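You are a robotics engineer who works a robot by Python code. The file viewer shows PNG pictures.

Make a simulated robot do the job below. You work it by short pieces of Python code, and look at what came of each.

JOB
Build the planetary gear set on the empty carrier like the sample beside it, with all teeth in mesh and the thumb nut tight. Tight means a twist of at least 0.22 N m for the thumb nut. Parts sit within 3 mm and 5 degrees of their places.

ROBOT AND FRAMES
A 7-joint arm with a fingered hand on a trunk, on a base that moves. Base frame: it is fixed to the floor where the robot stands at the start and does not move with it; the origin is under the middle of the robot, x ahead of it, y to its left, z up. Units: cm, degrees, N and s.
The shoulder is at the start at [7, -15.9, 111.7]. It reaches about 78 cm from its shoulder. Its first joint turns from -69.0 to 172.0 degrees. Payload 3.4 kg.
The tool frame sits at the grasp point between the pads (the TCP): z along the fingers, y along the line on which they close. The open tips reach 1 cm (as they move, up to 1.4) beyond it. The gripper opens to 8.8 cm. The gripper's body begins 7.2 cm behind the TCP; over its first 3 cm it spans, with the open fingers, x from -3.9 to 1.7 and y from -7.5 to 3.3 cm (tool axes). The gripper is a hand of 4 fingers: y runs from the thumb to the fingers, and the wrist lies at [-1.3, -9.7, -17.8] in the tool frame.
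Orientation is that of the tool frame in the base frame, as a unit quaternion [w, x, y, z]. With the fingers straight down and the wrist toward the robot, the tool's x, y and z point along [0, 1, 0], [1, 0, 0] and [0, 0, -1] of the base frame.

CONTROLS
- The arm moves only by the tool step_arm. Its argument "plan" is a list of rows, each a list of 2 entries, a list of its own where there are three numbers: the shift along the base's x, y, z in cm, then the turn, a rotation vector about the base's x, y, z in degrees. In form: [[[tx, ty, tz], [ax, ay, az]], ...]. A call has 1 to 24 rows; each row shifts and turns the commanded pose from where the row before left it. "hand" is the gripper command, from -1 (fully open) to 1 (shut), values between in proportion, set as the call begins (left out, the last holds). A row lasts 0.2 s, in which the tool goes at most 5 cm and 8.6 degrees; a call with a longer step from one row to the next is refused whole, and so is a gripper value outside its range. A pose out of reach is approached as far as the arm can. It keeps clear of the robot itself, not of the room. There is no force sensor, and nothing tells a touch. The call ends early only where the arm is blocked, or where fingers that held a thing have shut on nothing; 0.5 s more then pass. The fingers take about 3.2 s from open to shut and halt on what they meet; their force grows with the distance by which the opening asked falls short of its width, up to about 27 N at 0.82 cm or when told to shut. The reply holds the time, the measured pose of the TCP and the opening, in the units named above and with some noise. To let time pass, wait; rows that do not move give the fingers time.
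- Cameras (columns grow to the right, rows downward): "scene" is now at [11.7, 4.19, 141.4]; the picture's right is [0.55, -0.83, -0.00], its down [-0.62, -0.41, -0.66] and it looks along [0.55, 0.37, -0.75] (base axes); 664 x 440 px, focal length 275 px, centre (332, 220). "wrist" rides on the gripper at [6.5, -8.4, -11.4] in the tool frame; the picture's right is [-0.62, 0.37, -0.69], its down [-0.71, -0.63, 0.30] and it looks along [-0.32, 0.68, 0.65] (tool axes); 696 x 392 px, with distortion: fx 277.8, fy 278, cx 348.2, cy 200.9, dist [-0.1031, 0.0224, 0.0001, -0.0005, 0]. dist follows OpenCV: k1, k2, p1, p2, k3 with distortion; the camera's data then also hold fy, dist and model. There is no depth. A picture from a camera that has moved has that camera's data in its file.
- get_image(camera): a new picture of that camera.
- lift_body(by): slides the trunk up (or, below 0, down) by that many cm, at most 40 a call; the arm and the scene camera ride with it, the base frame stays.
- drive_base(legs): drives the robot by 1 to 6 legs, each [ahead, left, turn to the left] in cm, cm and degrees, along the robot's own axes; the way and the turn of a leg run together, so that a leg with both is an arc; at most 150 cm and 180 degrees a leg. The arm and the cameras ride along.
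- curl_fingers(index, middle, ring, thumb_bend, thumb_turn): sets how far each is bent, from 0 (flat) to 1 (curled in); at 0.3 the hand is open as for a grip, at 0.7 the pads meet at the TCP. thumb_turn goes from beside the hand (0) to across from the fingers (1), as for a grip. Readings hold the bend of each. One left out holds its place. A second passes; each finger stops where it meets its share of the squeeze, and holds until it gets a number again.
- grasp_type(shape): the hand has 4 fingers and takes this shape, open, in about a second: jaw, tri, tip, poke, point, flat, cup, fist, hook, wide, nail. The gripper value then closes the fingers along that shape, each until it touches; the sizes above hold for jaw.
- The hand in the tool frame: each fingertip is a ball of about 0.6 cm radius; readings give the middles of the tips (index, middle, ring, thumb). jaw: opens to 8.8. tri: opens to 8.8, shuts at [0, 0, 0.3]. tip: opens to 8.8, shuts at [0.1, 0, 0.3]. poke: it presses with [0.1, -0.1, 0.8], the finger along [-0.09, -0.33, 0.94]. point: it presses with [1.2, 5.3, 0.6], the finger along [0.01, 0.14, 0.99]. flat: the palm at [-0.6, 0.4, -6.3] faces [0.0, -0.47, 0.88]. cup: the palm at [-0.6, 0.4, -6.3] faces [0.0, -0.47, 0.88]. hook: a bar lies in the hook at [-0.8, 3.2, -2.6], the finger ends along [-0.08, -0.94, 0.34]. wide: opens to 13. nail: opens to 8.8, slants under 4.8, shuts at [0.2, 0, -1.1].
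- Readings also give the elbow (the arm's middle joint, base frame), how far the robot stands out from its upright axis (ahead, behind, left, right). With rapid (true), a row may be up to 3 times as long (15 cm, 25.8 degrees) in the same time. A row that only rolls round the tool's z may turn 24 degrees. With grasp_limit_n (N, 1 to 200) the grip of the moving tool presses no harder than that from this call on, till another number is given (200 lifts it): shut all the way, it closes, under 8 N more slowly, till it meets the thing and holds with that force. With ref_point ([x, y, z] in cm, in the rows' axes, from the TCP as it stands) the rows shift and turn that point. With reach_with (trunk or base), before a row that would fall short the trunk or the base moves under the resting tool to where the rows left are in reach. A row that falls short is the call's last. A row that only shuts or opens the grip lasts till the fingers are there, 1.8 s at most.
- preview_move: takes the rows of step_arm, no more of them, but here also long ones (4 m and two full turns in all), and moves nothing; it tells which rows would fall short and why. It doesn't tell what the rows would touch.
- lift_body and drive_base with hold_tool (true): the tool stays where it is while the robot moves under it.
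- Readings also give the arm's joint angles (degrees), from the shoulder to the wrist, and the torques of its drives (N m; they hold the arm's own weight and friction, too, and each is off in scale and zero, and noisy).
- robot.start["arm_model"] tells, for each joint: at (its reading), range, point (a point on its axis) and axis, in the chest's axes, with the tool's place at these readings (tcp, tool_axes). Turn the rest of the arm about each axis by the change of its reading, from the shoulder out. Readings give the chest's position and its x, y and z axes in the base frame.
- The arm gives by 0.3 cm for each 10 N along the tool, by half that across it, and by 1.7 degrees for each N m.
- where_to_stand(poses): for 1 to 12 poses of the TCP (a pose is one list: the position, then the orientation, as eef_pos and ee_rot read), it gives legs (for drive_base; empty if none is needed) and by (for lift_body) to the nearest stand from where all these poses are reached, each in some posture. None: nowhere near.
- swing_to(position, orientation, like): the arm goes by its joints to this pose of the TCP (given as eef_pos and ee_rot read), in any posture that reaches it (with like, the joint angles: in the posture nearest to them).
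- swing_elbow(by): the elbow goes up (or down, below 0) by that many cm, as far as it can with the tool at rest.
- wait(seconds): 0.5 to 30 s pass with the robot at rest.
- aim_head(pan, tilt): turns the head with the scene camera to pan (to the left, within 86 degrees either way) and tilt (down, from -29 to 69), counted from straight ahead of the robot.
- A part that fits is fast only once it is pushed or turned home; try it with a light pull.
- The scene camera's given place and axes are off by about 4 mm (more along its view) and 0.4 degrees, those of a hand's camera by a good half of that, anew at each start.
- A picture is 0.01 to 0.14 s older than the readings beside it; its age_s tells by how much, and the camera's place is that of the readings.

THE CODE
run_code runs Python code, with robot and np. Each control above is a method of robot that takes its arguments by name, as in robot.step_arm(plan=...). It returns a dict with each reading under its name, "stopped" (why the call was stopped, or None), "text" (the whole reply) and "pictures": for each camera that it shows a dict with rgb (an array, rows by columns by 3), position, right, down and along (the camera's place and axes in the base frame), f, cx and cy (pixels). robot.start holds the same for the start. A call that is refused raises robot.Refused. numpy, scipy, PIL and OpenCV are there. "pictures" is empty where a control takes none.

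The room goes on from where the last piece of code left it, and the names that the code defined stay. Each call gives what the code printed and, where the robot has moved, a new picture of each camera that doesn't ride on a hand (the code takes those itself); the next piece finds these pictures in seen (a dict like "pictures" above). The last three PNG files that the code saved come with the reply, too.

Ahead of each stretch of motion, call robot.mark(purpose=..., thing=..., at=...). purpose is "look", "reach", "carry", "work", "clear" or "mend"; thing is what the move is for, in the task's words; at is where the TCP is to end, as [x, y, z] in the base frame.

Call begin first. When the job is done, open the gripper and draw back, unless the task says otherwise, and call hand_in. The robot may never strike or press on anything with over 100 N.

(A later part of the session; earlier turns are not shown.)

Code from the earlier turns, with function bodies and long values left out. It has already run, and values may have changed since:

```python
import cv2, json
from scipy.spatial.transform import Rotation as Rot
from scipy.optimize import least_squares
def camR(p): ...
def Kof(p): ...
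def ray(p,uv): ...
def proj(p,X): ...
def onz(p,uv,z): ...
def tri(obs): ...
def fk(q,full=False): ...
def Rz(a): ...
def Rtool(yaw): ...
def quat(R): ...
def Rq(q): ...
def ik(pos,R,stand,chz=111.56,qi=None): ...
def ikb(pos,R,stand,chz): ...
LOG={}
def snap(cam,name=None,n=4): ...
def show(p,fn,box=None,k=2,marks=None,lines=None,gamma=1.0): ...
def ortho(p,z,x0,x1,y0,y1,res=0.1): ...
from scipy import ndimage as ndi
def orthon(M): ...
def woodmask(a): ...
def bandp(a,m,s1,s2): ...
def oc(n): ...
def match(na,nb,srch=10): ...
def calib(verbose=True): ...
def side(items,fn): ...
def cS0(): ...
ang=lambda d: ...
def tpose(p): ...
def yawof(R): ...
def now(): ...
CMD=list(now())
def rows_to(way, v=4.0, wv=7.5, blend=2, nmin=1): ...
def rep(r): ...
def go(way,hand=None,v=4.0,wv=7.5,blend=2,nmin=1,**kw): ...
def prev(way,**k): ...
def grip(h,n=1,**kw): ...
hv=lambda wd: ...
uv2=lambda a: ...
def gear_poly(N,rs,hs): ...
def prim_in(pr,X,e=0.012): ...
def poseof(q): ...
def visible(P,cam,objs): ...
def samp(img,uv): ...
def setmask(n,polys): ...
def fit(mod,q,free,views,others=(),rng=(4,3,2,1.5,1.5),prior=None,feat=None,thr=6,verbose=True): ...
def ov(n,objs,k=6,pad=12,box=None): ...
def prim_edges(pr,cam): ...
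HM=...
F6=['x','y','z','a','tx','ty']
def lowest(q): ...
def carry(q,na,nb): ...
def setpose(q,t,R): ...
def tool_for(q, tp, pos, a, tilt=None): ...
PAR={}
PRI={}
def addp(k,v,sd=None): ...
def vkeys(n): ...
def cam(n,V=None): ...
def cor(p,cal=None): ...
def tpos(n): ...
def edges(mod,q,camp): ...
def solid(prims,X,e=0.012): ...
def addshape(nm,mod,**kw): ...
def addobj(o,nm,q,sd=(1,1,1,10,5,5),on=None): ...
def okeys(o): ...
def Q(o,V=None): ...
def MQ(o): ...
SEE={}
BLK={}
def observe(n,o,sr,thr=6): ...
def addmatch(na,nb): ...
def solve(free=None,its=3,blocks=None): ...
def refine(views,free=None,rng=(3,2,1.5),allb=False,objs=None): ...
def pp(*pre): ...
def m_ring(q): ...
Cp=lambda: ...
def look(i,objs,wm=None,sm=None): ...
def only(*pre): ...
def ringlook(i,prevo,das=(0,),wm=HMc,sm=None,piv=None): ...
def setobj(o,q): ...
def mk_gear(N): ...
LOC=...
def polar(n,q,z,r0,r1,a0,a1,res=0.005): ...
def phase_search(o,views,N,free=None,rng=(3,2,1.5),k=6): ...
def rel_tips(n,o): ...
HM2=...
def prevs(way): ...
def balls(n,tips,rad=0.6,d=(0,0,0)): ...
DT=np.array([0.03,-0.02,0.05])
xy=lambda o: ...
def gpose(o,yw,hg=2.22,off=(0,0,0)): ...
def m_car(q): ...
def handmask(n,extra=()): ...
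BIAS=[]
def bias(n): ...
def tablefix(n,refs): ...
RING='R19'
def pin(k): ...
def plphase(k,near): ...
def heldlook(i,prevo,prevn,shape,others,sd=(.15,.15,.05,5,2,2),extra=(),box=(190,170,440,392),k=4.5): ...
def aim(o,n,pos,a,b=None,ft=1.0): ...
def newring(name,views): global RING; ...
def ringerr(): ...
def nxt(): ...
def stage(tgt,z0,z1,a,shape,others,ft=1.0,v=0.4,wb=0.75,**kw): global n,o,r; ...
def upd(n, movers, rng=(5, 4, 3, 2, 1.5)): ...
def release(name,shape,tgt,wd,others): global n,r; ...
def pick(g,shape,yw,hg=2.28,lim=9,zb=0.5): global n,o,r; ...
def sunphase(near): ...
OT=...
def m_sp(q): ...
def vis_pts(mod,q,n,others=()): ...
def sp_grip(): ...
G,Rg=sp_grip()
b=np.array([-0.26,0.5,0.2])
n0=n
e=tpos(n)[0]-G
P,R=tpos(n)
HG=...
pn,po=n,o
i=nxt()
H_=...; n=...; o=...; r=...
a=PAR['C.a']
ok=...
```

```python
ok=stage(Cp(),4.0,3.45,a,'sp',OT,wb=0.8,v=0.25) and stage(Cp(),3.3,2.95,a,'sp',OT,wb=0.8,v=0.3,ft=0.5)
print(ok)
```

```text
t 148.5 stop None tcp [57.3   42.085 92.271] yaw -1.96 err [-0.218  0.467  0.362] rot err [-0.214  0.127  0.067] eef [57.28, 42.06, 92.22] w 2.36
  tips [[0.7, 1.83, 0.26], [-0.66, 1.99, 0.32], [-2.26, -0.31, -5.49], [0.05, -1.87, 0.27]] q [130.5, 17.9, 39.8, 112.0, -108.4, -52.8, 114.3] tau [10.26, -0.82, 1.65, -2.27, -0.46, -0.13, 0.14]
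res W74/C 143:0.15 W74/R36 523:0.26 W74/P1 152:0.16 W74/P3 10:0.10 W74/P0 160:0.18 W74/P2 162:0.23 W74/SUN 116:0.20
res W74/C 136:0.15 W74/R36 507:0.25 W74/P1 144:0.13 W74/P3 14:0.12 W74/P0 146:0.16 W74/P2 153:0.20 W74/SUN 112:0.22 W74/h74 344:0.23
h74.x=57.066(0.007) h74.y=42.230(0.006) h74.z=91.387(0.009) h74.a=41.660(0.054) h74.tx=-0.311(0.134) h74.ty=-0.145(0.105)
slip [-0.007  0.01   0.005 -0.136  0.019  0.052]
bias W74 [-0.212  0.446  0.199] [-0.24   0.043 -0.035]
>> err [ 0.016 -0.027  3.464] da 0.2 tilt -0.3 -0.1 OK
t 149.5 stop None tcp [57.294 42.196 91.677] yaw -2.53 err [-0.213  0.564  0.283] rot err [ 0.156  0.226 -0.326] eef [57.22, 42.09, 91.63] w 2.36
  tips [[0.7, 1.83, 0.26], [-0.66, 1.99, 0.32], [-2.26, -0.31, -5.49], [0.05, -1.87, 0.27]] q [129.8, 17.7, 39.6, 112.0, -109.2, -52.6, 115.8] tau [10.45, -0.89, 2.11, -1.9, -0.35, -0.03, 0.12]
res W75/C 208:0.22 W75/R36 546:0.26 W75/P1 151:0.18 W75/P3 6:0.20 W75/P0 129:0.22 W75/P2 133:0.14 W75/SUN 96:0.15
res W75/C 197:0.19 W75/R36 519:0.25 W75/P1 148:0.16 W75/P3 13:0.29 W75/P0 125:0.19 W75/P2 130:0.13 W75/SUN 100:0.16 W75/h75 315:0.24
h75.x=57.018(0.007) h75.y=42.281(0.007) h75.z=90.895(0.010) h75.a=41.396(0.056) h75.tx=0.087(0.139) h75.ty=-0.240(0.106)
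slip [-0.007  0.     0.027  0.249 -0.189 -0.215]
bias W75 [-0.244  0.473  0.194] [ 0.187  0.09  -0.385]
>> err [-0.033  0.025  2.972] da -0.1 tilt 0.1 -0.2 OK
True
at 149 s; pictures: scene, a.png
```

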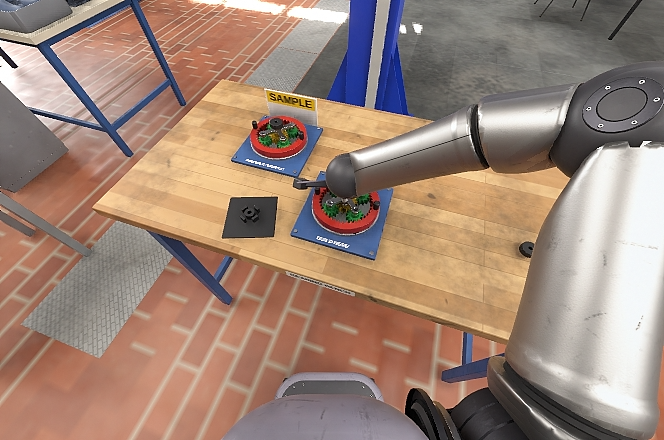

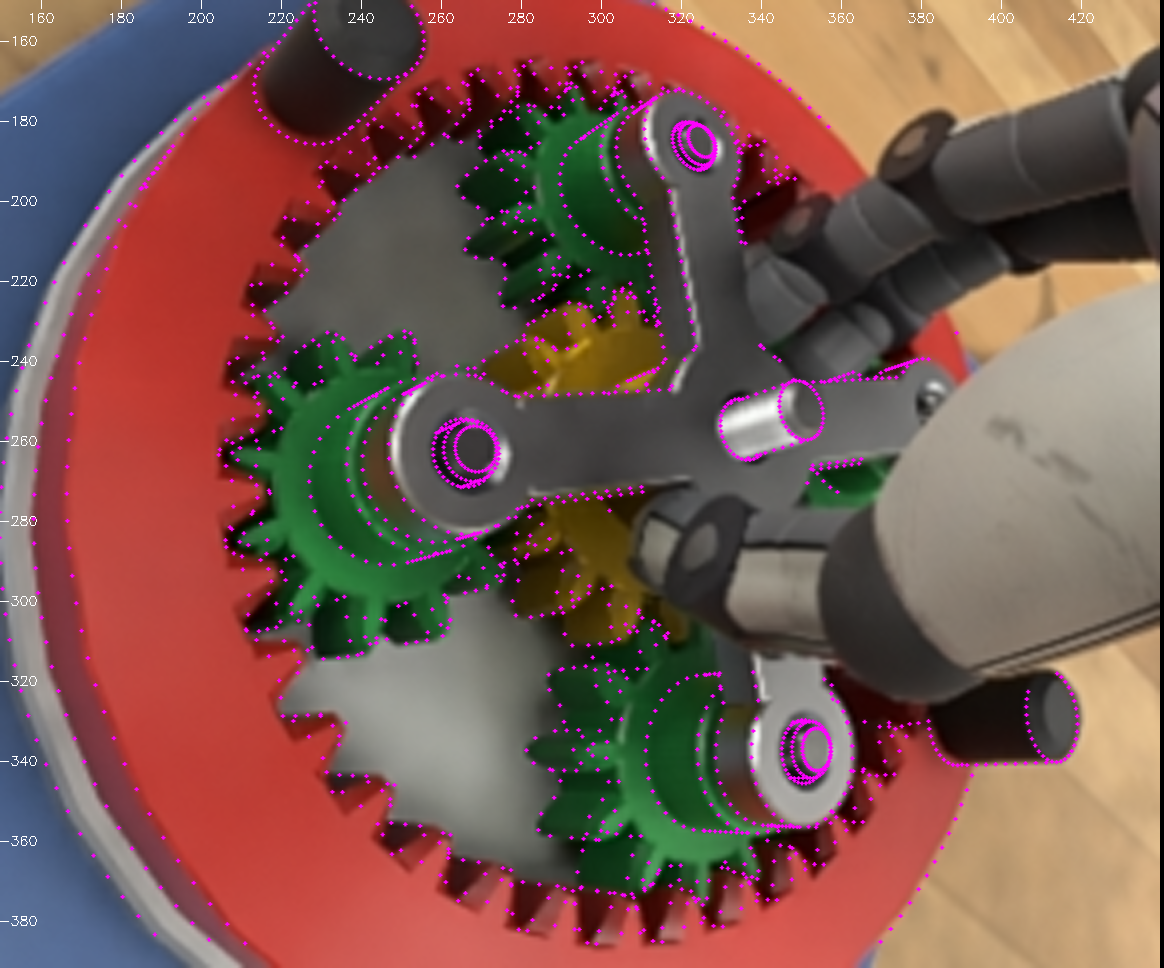

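```python
robot.mark(purpose='clear',thing='cross plate of the carrier',at=(CMD[0]+[0,0,4]).tolist())
r=grip(hv(4.9));i=nxt();n=f'W{i}'
addobj('SP','sp',dict(Q(o),z=2.97),(.05,.05,.2,2,1,1),'C.z');OT=OT+['SP']
look(i,OT,HM);SEE[f'S{i}']=[]
refine([n],only(n),rng=(6,4,3));refine([n],only(n,'SP'),rng=(3,2,1.5));pp('SP.')
def m_nut(q):
    return [('cyl',0,0,q['ro'],q['hb'],q['ht']-q['c']),('top',('cyl',0,0,q['rt'],q['ht']-q['c'],q['ht'])),('top',('hole',0,0,q['ri'],0,q['ht'])),('cyl',0,0,q['rc'],0,q['hb'])]
addshape('nut',m_nut,ro=(1.8,.1),hb=(.7,.2),ht=(2.1,.2),c=(.08,.03),rt=(1.7,.1),ri=(.42,.05),rc=(.9,.2))
addobj('nut','nut',dict(x=LOC['nut'][0],y=LOC['nut'][1],z=0,a=0),(1,1,None,None,None,None),'Z')
NV=['S0','S1','S21','S39','S49','S67','S71']
for v_ in NV: SEE[v_]=SEE.get(v_,[])+['nut']
X,e=tri([(cam('W7'),(490.5,107)),(cam('S1'),(290.6,137))]);print(X,e)
addobj('snut','nut',dict(x=X[0],y=X[1],z=X[2]-2.1,a=0),(1,1,1,None,None,None))
addobj('ssp','sp',dict(x=X[0],y=X[1],z=90.9,a=41.5),(1,1,1,3,None,None))
addobj('sring','ring',dict(x=X[0],y=X[1],z=88.02,a=86.5),(1,1,1,3,None,None))
SV=['S0','S1','S49','W7','W9','W12','W13','W16']
for v_ in SV: SEE[v_]=SEE[v_]+['snut','ssp','sring']
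VV=list(dict.fromkeys(NV+SV));ob=['nut','snut','ssp','sring']
refine(VV,only(*ob),rng=(4,3,2),objs=ob);refine(VV,only(*ob,'nut:'),rng=(3,2,1.5),objs=ob);pp('nut.','nut:','snut.','ssp.','sring.')
side([ov('W7',[MQ('snut'),MQ('ssp')],9,8),ov('S39',[MQ('nut')],14,8)],'a.png')
```

```text
t 150.8 stop None tcp [57.254 42.22  91.675] yaw -2.50 err [-0.253  0.587  0.281] rot err [ 0.153  0.241 -0.299] eef [57.18, 42.12, 91.63] w 4.97
  tips [[0.65, 2.98, 0.31], [-0.72, 3.06, 0.31], [-2.07, -0.51, -4.8], [0.09, -3.0, 0.28]] q [129.8, 17.7, 39.6, 112.0, -109.2, -52.6, 115.8] tau [10.58, -0.06, 2.13, -2.49, -0.32, -0.14, 0.12]
res W76/C 278:0.25 W76/R36 587:0.28 W76/P1 191:0.21 W76/P3 40:0.41 W76/P0 146:0.25 W76/P2 118:0.16 W76/SUN 94:0.22 W76/SP 386:0.63
res W76/C 169:0.15 W76/R36 503:0.25 W76/P1 144:0.18 W76/P3 40:0.36 W76/P0 121:0.24 W76/P2 104:0.14 W76/SUN 77:0.15 W76/SP 294:0.21
SP.x=57.020(0.008) SP.y=42.296(0.007) SP.z=2.889(0.010) SP.a=41.340(0.058) SP.tx=-0.592(0.150) SP.ty=-0.248(0.112)
[75.46  66.025 93.737] [array([-0.376, -0.793]), array([ 0.348, -0.046])]
res S0/nut 86:0.09 S0/snut 102:0.09 S0/ssp 255:0.10 S0/sring 411:0.08 S1/nut 79:0.06 S1/snut 91:0.18 S1/ssp 335:0.09 S1/sring 479:0.10 S21/nut 79:0.06 S39/nut 79:0.06 S49/nut 88:0.14 S49/snut 101:0.13 S49/ssp 321:0.11 S49/sring 455:0.13 S67/nut 88:0.15 S71/nut 88:0.16 W7/snut 110:0.20 W7/ssp 411:0.17 W7/sring 435:0.29 W9/snut 112:0.15 W9/ssp 402:0.17 W9/sring 521:0.27 W12/snut 114:0.23 W12/ssp 404:0.23 W12/sring 430:0.26 W13/snut 116:0.20 W13/ssp 410:0.18 W13/sring 423:0.26 W16/snut 113:0.24 W16/ssp 405:0.18 W16/sring 485:0.27
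res S0/nut 124:0.06 S0/snut 134:0.04 S0/ssp 244:0.09 S0/sring 403:0.07 S1/nut 131:0.10 S1/snut 139:0.06 S1/ssp 342:0.08 S1/sring 468:0.09 S21/nut 131:0.09 S39/nut 130:0.08 S49/nut 129:0.09 S49/snut 134:0.07 S49/ssp 320:0.11 S49/sring 441:0.13 S67/nut 129:0.08 S71/nut 130:0.09 W7/snut 166:0.11 W7/ssp 402:0.16 W7/sring 403:0.26 W9/snut 165:0.15 W9/ssp 386:0.16 W9/sring 495:0.26 W12/snut 167:0.12 W12/ssp 389:0.21 W12/sring 410:0.24 W13/snut 167:0.13 W13/ssp 395:0.17 W13/sring 396:0.22 W16/snut 167:0.14 W16/ssp 391:0.17 W16/sring 448:0.25
nut.x=55.992(0.010) nut.y=0.888(0.009) nut.z=0.000(0.000) nut.a=0.000(0.000) nut.tx=0.000(0.000) nut.ty=0.000(0.000)
nut:ro=1.702(0.005) nut:hb=0.873(0.013) nut:ht=2.148(0.012) nut:c=0.003(0.006) nut:rt=1.693(0.007) nut:ri=0.386(0.009) nut:rc=0.870(0.010)
snut.x=75.341(0.033) snut.y=66.018(0.028) snut.z=91.660(0.018) snut.a=0.000(0.000) snut.tx=0.000(0.000) snut.ty=0.000(0.000)
ssp.x=75.291(0.019) ssp.y=66.003(0.016) ssp.z=90.892(0.009) ssp.a=41.412(0.068) ssp.tx=0.000(0.000) ssp.ty=0.000(0.000)
sring.x=75.483(0.007) sring.y=66.117(0.007) sring.z=88.097(0.005) sring.a=86.290(0.034) sring.tx=0.000(0.000) sring.ty=0.000(0.000)
at 151 s; pictures: scene, a.png
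```

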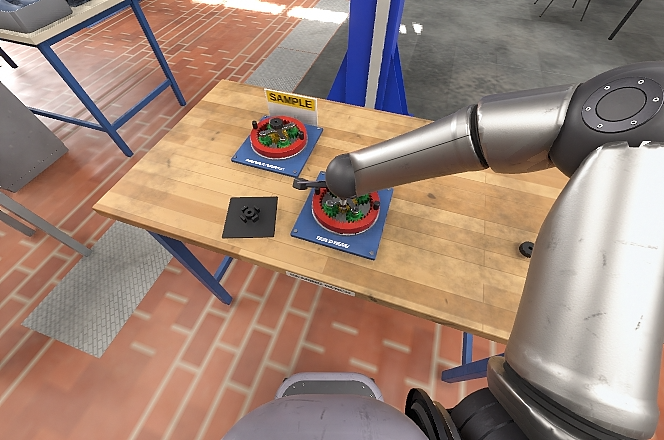

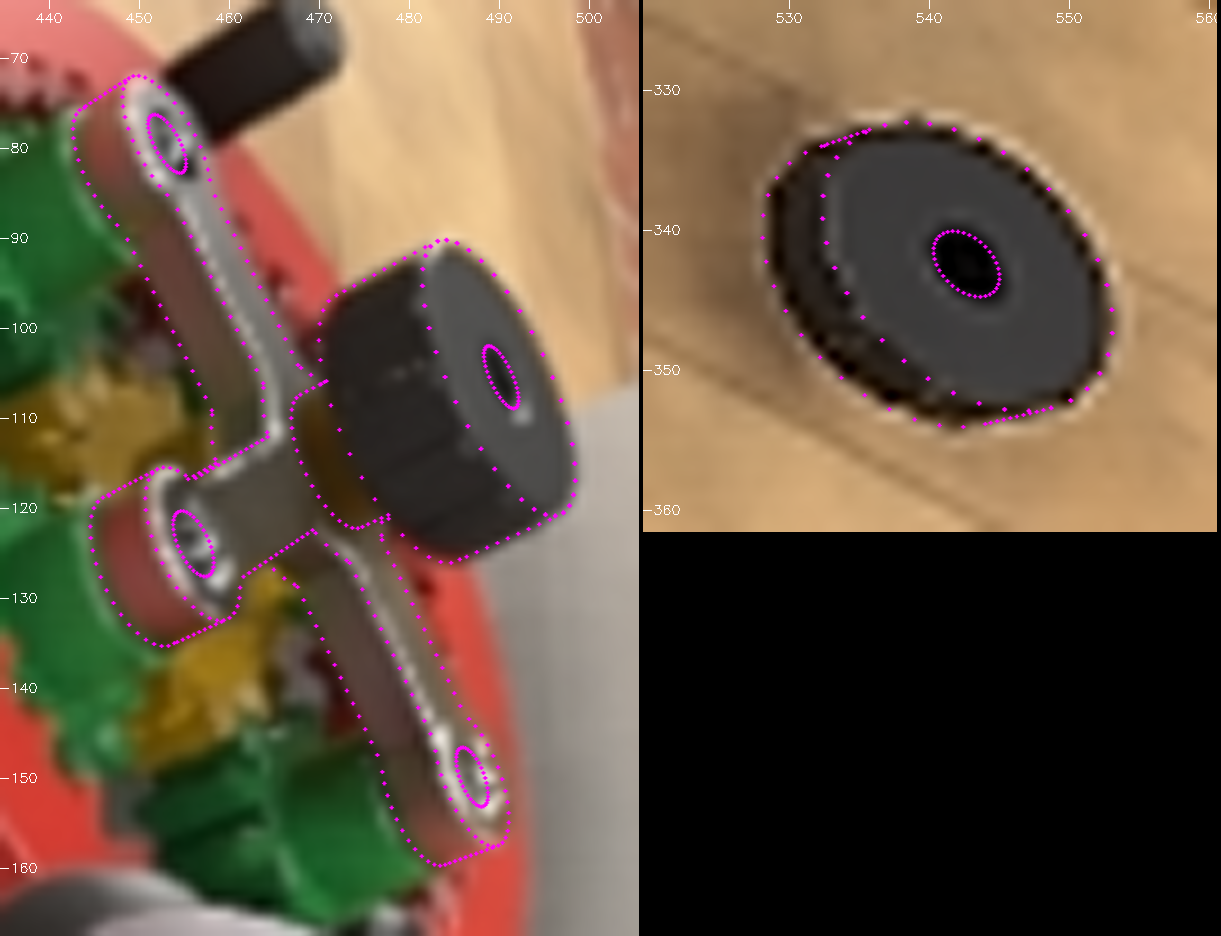

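```python
T0=Cp()+[0.25,-0.45,5.6]
def prevturn(ys):
    way=[(T0,Rtool(-2))];y=-2
    for yt in ys:
        m=int(np.ceil(abs(yt-y)/30))
        way+=[(T0,Rtool(v)) for v in np.linspace(y,yt,m+1)[1:]];y=yt
    t=prevs(way)
    import re
    m=re.search(r'row (\d+)',t)
    return t if not m else 'fails at yaw %.0f: '%yawof(way[int(m.group(1))-1][1])+t[t.find('('):]
for ys in([60],[90],[120],[180],[-60],[-90],[-120],[-180],[120,-90]): print(ys,prevturn(ys))
```

```text
[60] every row is in reach
[90] every row is in reach
[120] every row is in reach
[180] every row is in reach
[-60] every row is in reach
[-90] every row is in reach
[-120] every row is in reach
[-180] fails at yaw -180: (row 7: joint 2, 7 at its end (1 is at the shoulder); short by 0.0 cm and 32.0 degrees; another posture of the arm reaches the
[120, -90] every row is in reach
at 151 s; pictures: scene
```

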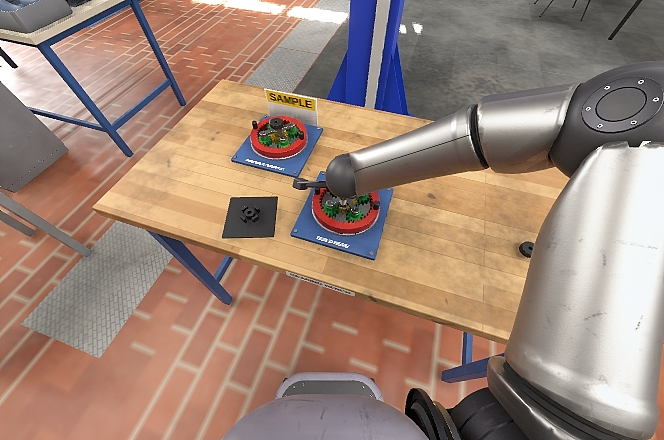

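```python
G,Rg=gpose('nut',30,hg=1.5,off=(0,-0.1,0))
way=[(CMD[0]+[0,0,3.5],CMD[1]),(np.array([57.5,28,96.5]),Rtool(8)),(G+[0,4,7],Rtool(27)),(G+[0.25,-0.45,3.2],Rg)]
t=prevs(way+[(G,Rg),(G+[0,3,7],Rg),(np.array([57,25,97]),Rtool(75)),(T0+[0,0,3],Rtool(120)),(T0,Rtool(120))]+[(T0,Rtool(y)) for y in range(90,-91,-30)]);print(t)
if t.startswith('every'):
    robot.mark(purpose='reach',thing='thumb nut',at=G.tolist())
    r=go(way,v=3.8,blend=1.2);print(r['elbow'])
    i=nxt();n=f'W{i}';look(i,['nut'],HM);SEE[f'S{i}']=list(OT)
    tablefix(n,['W21','W58','W49','S21','W0'])
    refine([n],only(n),rng=(5,4,3),objs=['nut'])
    refine([n]+VV,only(n,'nut','nut:','snut'),rng=(3,2,1.5),objs=['nut','snut']);pp('nut.','nut:');bias(n)
    side([ov(n,[MQ('nut')],8,16),(LOG[n],(255,225,340,315),8,dict(gamma=0.5))],'a.png')
    show(LOG[f'S{i}'],'b.png',(235,100,400,245),7)
```

```text
every row is in reach
t 154.3 stop None tcp [55.861  1.087 91.323] yaw 29.73 err [-0.501  0.615  0.361] rot err [ 0.307  0.214 -0.266] eef [55.89, 1.02, 91.3] w 5.0
  tips [[0.77, 3.01, 0.25], [-0.72, 3.06, 0.31], [-2.06, -0.49, -4.58], [0.09, -3.0, 0.28]] q [148.1, 115.9, 47.0, 103.9, -95.8, -71.9, -20.9] tau [2.77, -9.02, 3.76, 1.9, 0.1, 0.48, 0.09]
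[19.96, -6.36, 102.1]
res W77/nut 114:0.29
res W77/nut 106:0.10 S0/nut 123:0.05 S0/snut 134:0.04 S1/nut 131:0.08 S1/snut 139:0.07 S21/nut 131:0.08 S39/nut 130:0.05 S49/nut 128:0.10 S49/snut 134:0.07 S67/nut 130:0.09 S71/nut 130:0.10 W7/snut 165:0.12 W9/snut 165:0.15 W12/snut 167:0.10 W13/snut 166:0.14 W16/snut 166:0.15
nut.x=56.011(0.008) nut.y=0.875(0.006) nut.z=0.000(0.000) nut.a=0.000(0.000) nut.tx=0.000(0.000) nut.ty=0.000(0.000)
nut:ro=1.699(0.004) nut:hb=0.863(0.011) nut:ht=2.135(0.010) nut:c=0.002(0.005) nut:rt=1.695(0.006) nut:ri=0.406(0.006) nut:rc=0.869(0.010)
bias W77 [-0.34   0.602  0.332] [ 0.315  0.289 -0.221]
at 154 s; pictures: scene, a.png, b.png
```

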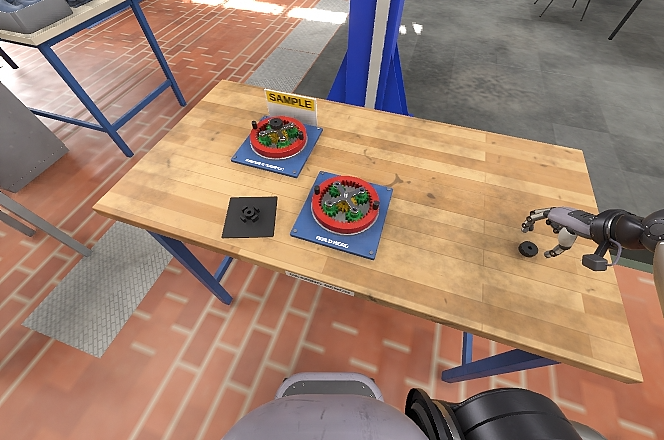

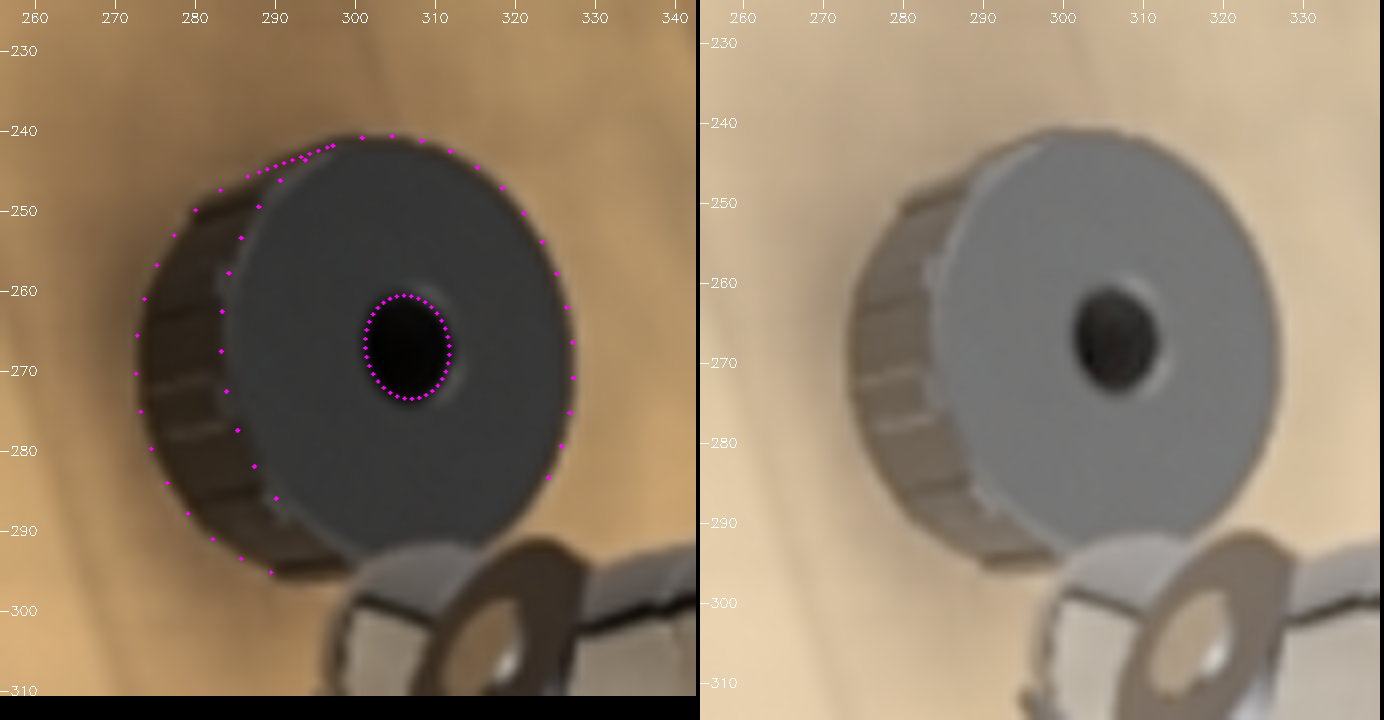

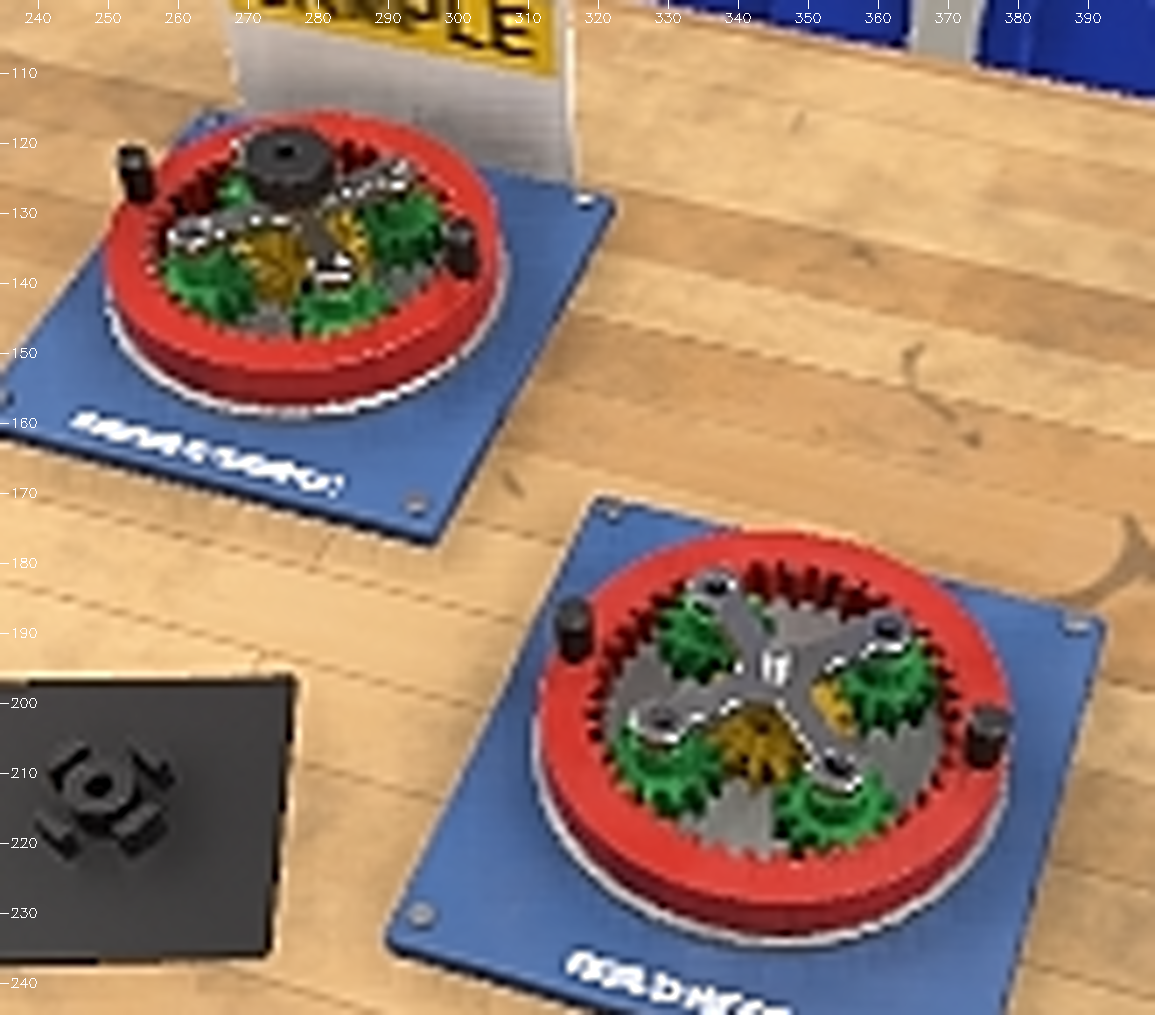

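```python
print(robot.preview_move(plan=[[[0,0,-1],[0,0,0]]]))
stand=(6.5,33.2,14.65);Rb=Rz(stand[2]);ch=np.array([6.5,33.2,111.65])
def ik_el(pos,R,ez,qi):
    pc=Rb.T@(pos-ch);Rc=Rb.T@R
    def f(q):
        a_,b_,P,A=fk(q,True);return np.r_[a_-pc,20*Rot.from_matrix(b_@Rc.T).as_rotvec(),0.3*(P[3,2]+ch[2]-ez)]
    rr=least_squares(f,qi);P=fk(rr.x,True)[2]@Rb.T+ch
    return rr.x,np.linalg.norm(rr.fun),P
for ez in(128,120,110,100):
    q=np.array([129.8,17.7,39.6,112,-109.2,-52.6,115.8]);q=ik_el(T0,Rtool(0),ez,q)[0];qs=q.copy();print('elbow z',ez)
    for seq in([0,-30,-60,-90,-120],[30,60,90,120]):
        q=qs.copy()
        for y in seq:
            q,e,P=ik_el(T0,Rtool(y),ez,q);print('  ',y,q.round(0),'%.1f'%e,P[3].round(0))
```

```text
{'stopped': None, 'text': 'every row is in reach\nfingertips at the last pose, as now bent (base frame): [[58.3, 3.1, 89.9], [59.2, 1.9, 89.9], [56.7, -1.1, 94.8], [53.4, -0.6, 89.9]]', 'every row is in reach': '', 'fingertips at the last pose, as now bent (base frame)': [[58.3, 3.1, 89.9], [59.2, 1.9, 89.9], [56.7, -1.1, 94.8], [53.4, -0.6, 89.9]], 'pictures': {}}
elbow z 128
   0 [ 132.   20.   41.  112. -104.  -54.  107.] 0.0 [ 40.  18. 128.]
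   -30 [130.   9.  42. 102. -88. -68. 125.] 0.0 [ 40.  23. 128.]
   -60 [131.  -5.  33.  87. -61. -74. 136.] 0.0 [ 38.  29. 128.]
   -90 [129. -20.  15.  71. -28. -81. 140.] 0.7 [ 36.  35. 126.]
   -120 [122. -18.  11.  58. -15. -94. 158.] 1.7 [ 38.  35. 123.]
   30 [ 134.   27.   36.  113. -107.  -32.   78.] 0.0 [ 39.  14. 128.]
   60 [135.  28.  29. 107. -51. -15.  -3.] 0.0 [ 39.  13. 128.]
   90 [133.  20.  22.  94.  11. -34. -85.] 0.0 [ 40.  17. 128.]
   120 [ 129.   -2.    2.   78.   40.  -67. -124.] 0.2 [ 40.  27. 127.]
elbow z 120
   0 [ 112.   33.   64.  112. -116.  -73.   99.] 0.0 [ 43.  13. 120.]
   -30 [ 111.   23.   66.  102. -106.  -90.  122.] 0.0 [ 44.  18. 120.]
   -60 [ 110.   14.   63.   87.  -91. -100.  142.] 0.0 [ 44.  23. 120.]
   -90 [ 110.    5.   56.   70.  -72. -104.  158.] 0.0 [ 43.  27. 120.]
   -120 [ 112.   -5.   38.   53.  -42. -105.  171.] 0.0 [ 42.  30. 120.]
   30 [ 115.   42.   60.  113. -113.  -51.   68.] 0.0 [ 42.   9. 120.]
   60 [116.  44.  56. 107. -85. -35.  16.] 0.0 [ 41.   8. 120.]
   90 [115.  40.  54.  94. -43. -41. -47.] 0.0 [ 42.   9. 120.]
   120 [113.  30.  51.  77. -24. -62. -86.] 0.0 [ 43.  14. 120.]
elbow z 110
   0 [  85.   38.   94.  112. -130.  -91.   87.] 0.0 [ 44.  11. 110.]
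   -30 [  86.   27.   94.  102. -127. -109.  112.] 0.0 [ 45.  16. 110.]
   -60 [  86.   18.   94.   87. -119. -122.  136.] 0.0 [ 45.  21. 110.]
   -90 [  86.   11.   96.   70. -108. -128.  158.] 0.0 [ 45.  24. 110.]
   -120 [  86.    6.   98.   53.  -97. -130.  181.] 0.0 [ 44.  27. 110.]
   30 [  85.   46.   95.  113. -123.  -70.   56.] 0.0 [ 42.   7. 110.]
   60 [  84.   50.   96.  107. -101.  -57.   14.] 0.0 [ 42.   6. 110.]
   90 [ 84.  46.  97.  94. -75. -60. -32.] 0.0 [ 42.   8. 110.]
   120 [ 85.  37.  97.  77. -61. -78. -68.] 0.0 [ 44.  12. 110.]
elbow z 100
   0 [  59.   30.  124.  112. -149. -106.   70.] 0.0 [ 42.  14. 100.]
   -30 [  61.   20.  123.  102. -156. -124.   93.] 0.0 [ 43.  19. 100.]
   -60 [  62.    9.  126.   87. -161. -137.  112.] 0.0 [ 42.  24. 100.]
   -90 [  61.   -2.  138.   70. -172. -146.  128.] 0.0 [ 41.  29. 100.]
   -120 [  60.  -18.  170.   54. -208. -147.  136.] 0.4 [ 38.  35. 101.]
   30 [  56.   37.  129.  113. -136.  -88.   42.] 0.0 [ 41.  10. 100.]
   60 [  54.   39.  134.  107. -116.  -78.    6.] 0.0 [ 40.   9. 100.]
   90 [ 56.  35. 138.  94. -98. -84. -31.] 0.0 [ 41.  11. 100.]
   120 [  59.   23.  143.   77.  -94. -102.  -63.] 0.0 [ 43.  17. 100.]
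at 154 s; pictures: scene
```

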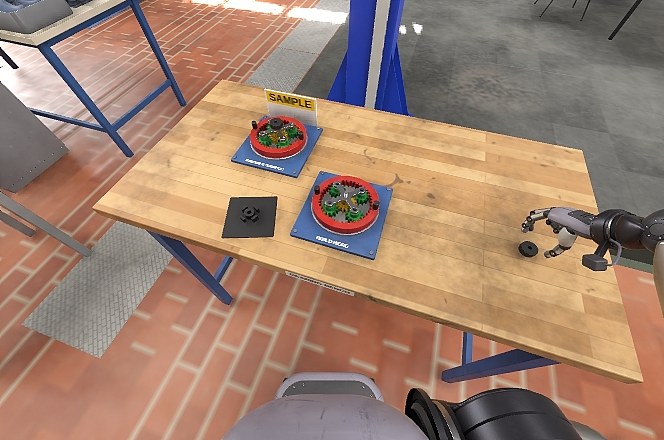

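```python
G,Rg=gpose('nut',30,hg=1.5,off=(0,-0.1,0));b=np.array([-0.31,0.58,0.3])
r=go([(G-b,Rg)],v=1.4,blend=1.5);print(r['elbow'])
n0=n;i=nxt();n=f'W{i}';look(i,['nut'],HM);SEE[f'S{i}']=[];tablefix(n,[n0])
refine([n],only(n),rng=(5,4,3,2,1.5));bias(n);e=tpos(n)[0]-G;print('>> at grip',e)
if abs(e[2])<0.2 and np.hypot(*e[:2])<0.22:
    r=grip(1,grasp_limit_n=9)
    HG=[[(300,288),(312,273),(332,273),(342,278),(364,277),(370,250),(400,225),(440,212),(696,212),(696,392),(440,392),(440,305),(400,326),(378,331),(358,322),(325,320),(310,308),(300,298)],[(330,218),(348,192),(380,165),(450,155),(696,155),(696,215),(450,215),(400,225),(372,244),(358,243),(348,230),(330,228)]]
    n1=n;i=nxt();o=f'h{i}';n=f'W{i}';addobj(o,'nut',Q('nut'),(.3,.3,.03,None,2,2));look(i,[o],HG);SEE[f'S{i}']=[];tablefix(n,[n0,n1])
    g=cv2.GaussianBlur(LOG[n]['rgb'].mean(2),(0,0),2.5)[243:272,325:355];m=g<g.min()+0.5*(np.median(g)-g.min());lab,_=ndi.label(m);cy,cx=ndi.center_of_mass(lab==lab[np.unravel_index(g.argmin(),g.shape)])
    c=onz(cam(n),(cx+325,cy+243),PAR['Z']+PAR['nut:ht']);PAR[o+'.x'],PAR[o+'.y']=c[:2]
    refine([n],only(n,o),rng=(4,3,2,1.5));pp(o+'.');bias(n);side([ov(n,[MQ(o)],8,16),(LOG[n],(285,210,375,300),8,dict(gamma=0.5))],'a.png')
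```

```text
t 155.6 stop None tcp [56.084  0.689 87.624] yaw 29.67 err [-0.357  0.36   0.161] rot err [ 0.177  0.34  -0.332] eef [56.15, 0.77, 87.67] w 5.0
  tips [[0.77, 3.01, 0.25], [-0.72, 3.06, 0.31], [-2.06, -0.49, -4.58], [0.09, -3.0, 0.28]] q [147.9, 117.5, 42.2, 102.0, -97.1, -67.0, -23.5] tau [3.64, -9.22, 3.45, 2.12, 0.12, 0.45, 0.05]
[19.51, -6.72, 101.13]
res W78/nut 98:0.09
bias W78 [-0.254  0.45   0.18 ] [ 0.2    0.331 -0.274]
>> at grip [ 0.056 -0.13  -0.12 ]
t 157.7 stop None tcp [56.091  0.68  87.65 ] yaw 29.64 err [-0.35   0.351  0.187] rot err [ 0.213  0.301 -0.364] eef [56.15, 0.77, 87.69] w 2.62
  tips [[0.72, 1.94, 0.26], [-0.74, 1.85, 0.31], [-2.08, -0.49, -5.25], [0.01, -2.14, 0.26]] q [147.9, 117.5, 42.2, 102.0, -97.1, -67.0, -23.5] tau [3.02, -9.29, 3.5, 2.58, 0.21, 0.28, 0.08]
res W79/h79 81:0.09
h79.x=56.032(0.031) h79.y=0.863(0.020) h79.z=85.936(0.023) h79.a=0.000(0.000) h79.tx=-0.323(0.593) h79.ty=-0.122(0.513)
bias W79 [-0.248  0.444  0.184] [ 0.233  0.297 -0.302]
at 158 s; pictures: scene, a.png
```

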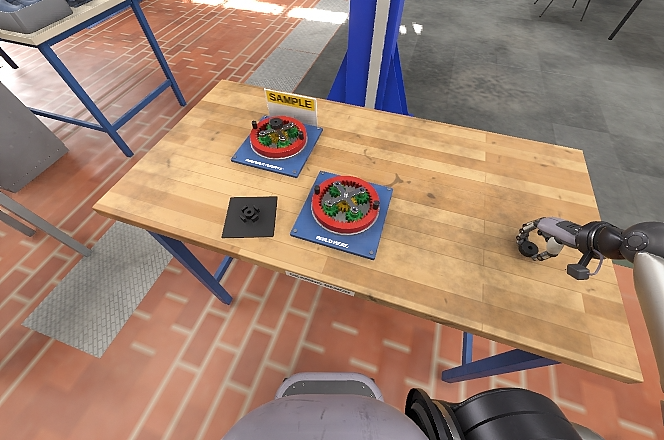

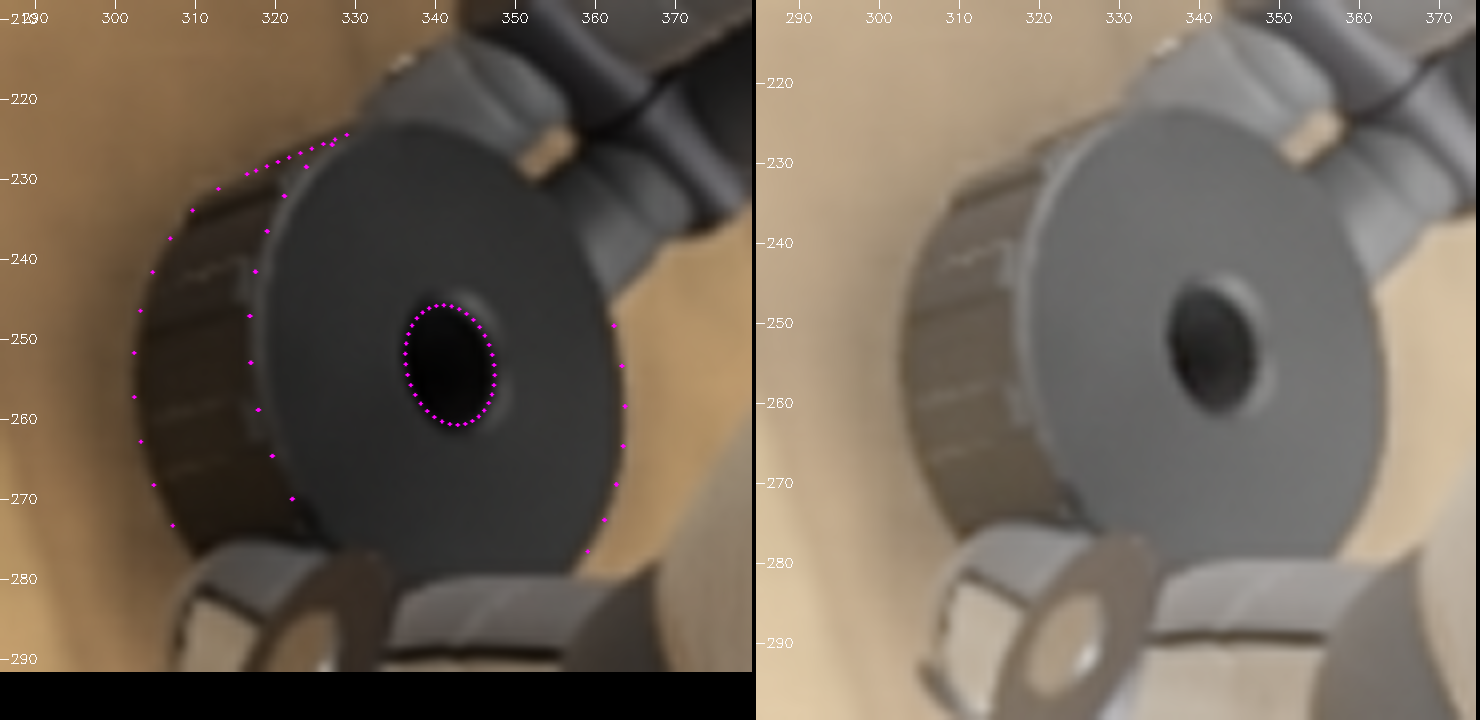

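```python
def nutlook(sd=(.15,.15,.03,None,1.5,1.5),k=4,fn='a.png',hm=None):
    global o,n
    po,pn=o,n;i=nxt();o=f'h{i}';n=f'W{i}';look(i,OT+[o],hm or HG);SEE[f'S{i}']=[]
    addobj(o,'nut',carry(Q(po),tpos(pn),tpos(n)),sd);refine([n],only(n),rng=(6,4,3,2),objs=OT)
    q=carry(Q(po),tpos(pn),tpos(n));addobj(o,'nut',q,sd)
    refine([n],only(n,o),rng=(4,3,2,1.5,1.5));print('slip',np.array([Q(o)[k_]-q[k_] for k_ in F6]));bias(n)
    print('>> nut',poseof(Q(o))[0]-Cp(),'tilt %.1f %.1f'%(Q(o)['tx'],Q(o)['ty']),'elbow',r['elbow'])
    side([ov(n,[MQ(b) for b in SEE[n]],k,box=(210,170,420,350)),(LOG[n],(280,205,380,305),7,dict(gamma=0.55))],fn)
H_=aim(o,n,Cp()+[0,0,5.5],90,np.array([-0.25,0.45,0.2]),ft=0.5)
way=[(CMD[0]+[0,1,3.5],Rz(5)@CMD[1]),(np.array([58,14,96]),Rtool(60)),(np.array([58,30,96.8]),Rtool(95)),(H_[0]+[0,-1.5,1.4],H_[1]),(H_[0]+[0,0,0.8],H_[1]),H_]
t=prevs(way+[(T0,Rtool(y)) for y in range(120,-91,-30)]);print(t)
if t.startswith('every'):
    robot.mark(purpose='carry',thing='thumb nut',at=(H_[0]-[0,0,1.2]).tolist())
    r=go(way,v=3.6,wv=7.5,blend=1.5)
    nutlook()
```

```text
every row is in reach
t 161.4 stop None tcp [57.124 42.454 95.109] yaw 119.80 err [-0.275  0.479  0.177] rot err [-0.122  0.031 -0.198] eef [57.28, 42.47, 95.23] w 2.62
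  tips [[0.72, 1.94, 0.26], [-0.74, 1.85, 0.31], [-2.09, -0.33, -5.54], [0.01, -2.14, 0.26]] q [112.7, 29.6, 55.3, 75.9, -26.2, -64.9, -82.4] tau [12.84, -0.93, 2.99, -1.43, 0.31, 0.11, 0.05]
res W80/C 130:0.74 W80/R36 529:0.20 W80/P1 97:0.39 W80/P3 132:0.52 W80/P0 27:0.50 W80/P2 131:0.50 W80/SUN 94:0.65 W80/SP 344:0.42
res W80/C 114:0.51 W80/R36 508:0.22 W80/P1 91:0.38 W80/P3 119:0.48 W80/P0 23:0.41 W80/P2 123:0.44 W80/SUN 84:0.53 W80/SP 330:0.38 W80/h80 70:0.18
slip [ 0.02  -0.001 -0.014  0.    -0.002 -0.285]
bias W80 [-0.222  0.505  0.268] [-0.168  0.157 -0.316]
>> nut [0.05  0.059 5.548] tilt -0.0 -0.4 elbow [43.15, 14.51, 119.99]
at 161 s; pictures: scene, a.png
```

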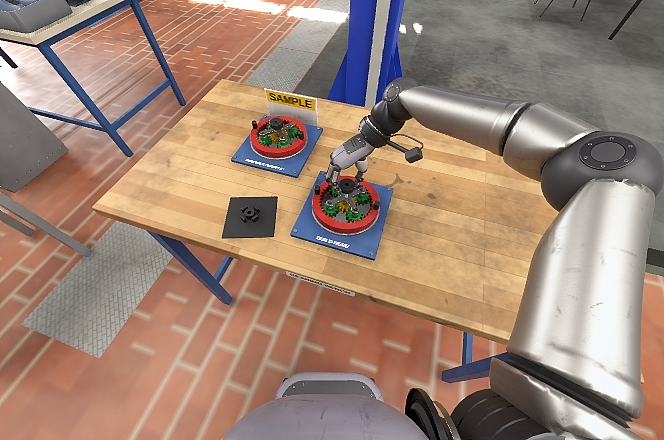

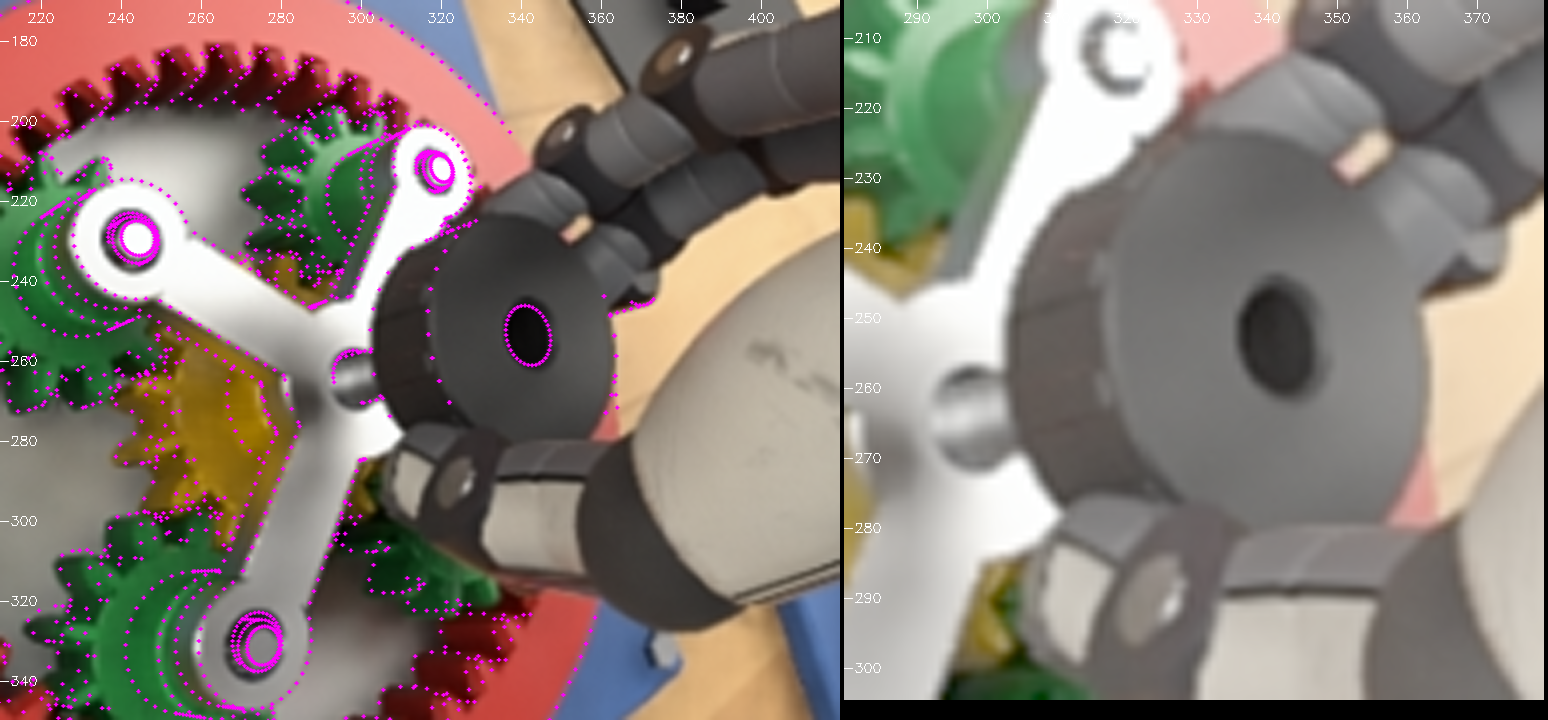

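```python
SEE['S80']=OT+['h80'];setmask('S80',[[(320,130),(400,130),(372,186),(356,186),(354,176),(342,176),(340,194),(324,194)]])
SEE['S77']=list(OT);PRI[RING+'.z']=(PAR[RING+'.z'],0.1)
for m in OT[1:]:
    for b_ in list(BLK):
        if b_[1]==m: BLK.pop(b_)
vs=['W76','W80','S77','S80']
refine(vs,only(*vs,*OT[1:],'h80'),rng=(3,3,2,1.5));ringerr();pp(RING+'.','SP.','SUN.','P0.','P1.','P2.','P3.');BIAS.pop();bias('W80');print(poseof(Q(o))[0]-Cp(),Q(o)['tx'],Q(o)['ty'])
side([ov('W80',[MQ(b) for b in SEE['W80']],4,box=(190,170,400,370)),ov('S80',[MQ(b) for b in SEE['S80']],8)],'a.png')
```

```text
res W76/C 166:0.16 W76/R36 504:0.26 W76/P1 144:0.14 W76/P3 39:0.19 W76/P0 121:0.22 W76/P2 105:0.14 W76/SUN 77:0.22 W76/SP 292:0.23 W80/C 120:0.19 W80/R36 510:0.15 W80/P1 90:0.17 W80/P3 117:0.18 W80/P0 37:0.16 W80/P2 122:0.14 W80/SUN 91:0.17 W80/SP 331:0.35 W80/h80 72:0.16 S77/C 252:0.07 S77/R36 520:0.08 S77/P1 58:0.07 S77/P3 58:0.12 S77/P0 40:0.07 S77/P2 63:0.07 S77/SUN 54:0.08 S77/SP 307:0.08 S80/C 204:0.07 S80/R36 429:0.11 S80/P1 69:0.10 S80/P3 56:0.07 S80/P0 9:0.11 S80/P2 64:0.14 S80/SUN 55:0.08 S80/SP 224:0.08 S80/h80 101:0.07
ring off [-0.     0.016] a 86.53
R36.x=57.050(0.004) R36.y=42.272(0.003) R36.z=0.172(0.008) R36.a=86.534(0.053) R36.tx=0.000(0.000) R36.ty=0.000(0.000)
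SP.x=57.016(0.004) SP.y=42.307(0.004) SP.z=2.913(0.008) SP.a=41.444(0.064) SP.tx=-0.283(0.096) SP.ty=-0.241(0.073)
SUN.x=57.082(0.005) SUN.y=42.249(0.005) SUN.z=0.032(0.011) SUN.a=-3.524(0.104) SUN.tx=0.000(0.000) SUN.ty=0.000(0.000)
P0.x=60.231(0.010) P0.y=45.045(0.006) P0.z=0.033(0.014) P0.a=27.365(0.194) P0.tx=0.000(0.000) P0.ty=0.000(0.000)
P1.x=54.293(0.006) P1.y=45.422(0.005) P1.z=0.048(0.011) P1.a=27.551(0.114) P1.tx=0.000(0.000) P1.ty=0.000(0.000)
P2.x=53.902(0.005) P2.y=39.480(0.005) P2.z=0.036(0.010) P2.a=26.947(0.117) P2.tx=0.000(0.000) P2.ty=0.000(0.000)
P3.x=59.822(0.006) P3.y=39.116(0.006) P3.z=0.054(0.013) P3.a=26.495(0.153) P3.tx=0.000(0.000) P3.ty=0.000(0.000)
bias W80 [-0.252  0.523  0.315] [ 0.021  0.093 -0.213]
[0.029 0.123 5.554] 0.31997574909660725 -0.7080989370910994
at 161 s; pictures: a.png
```

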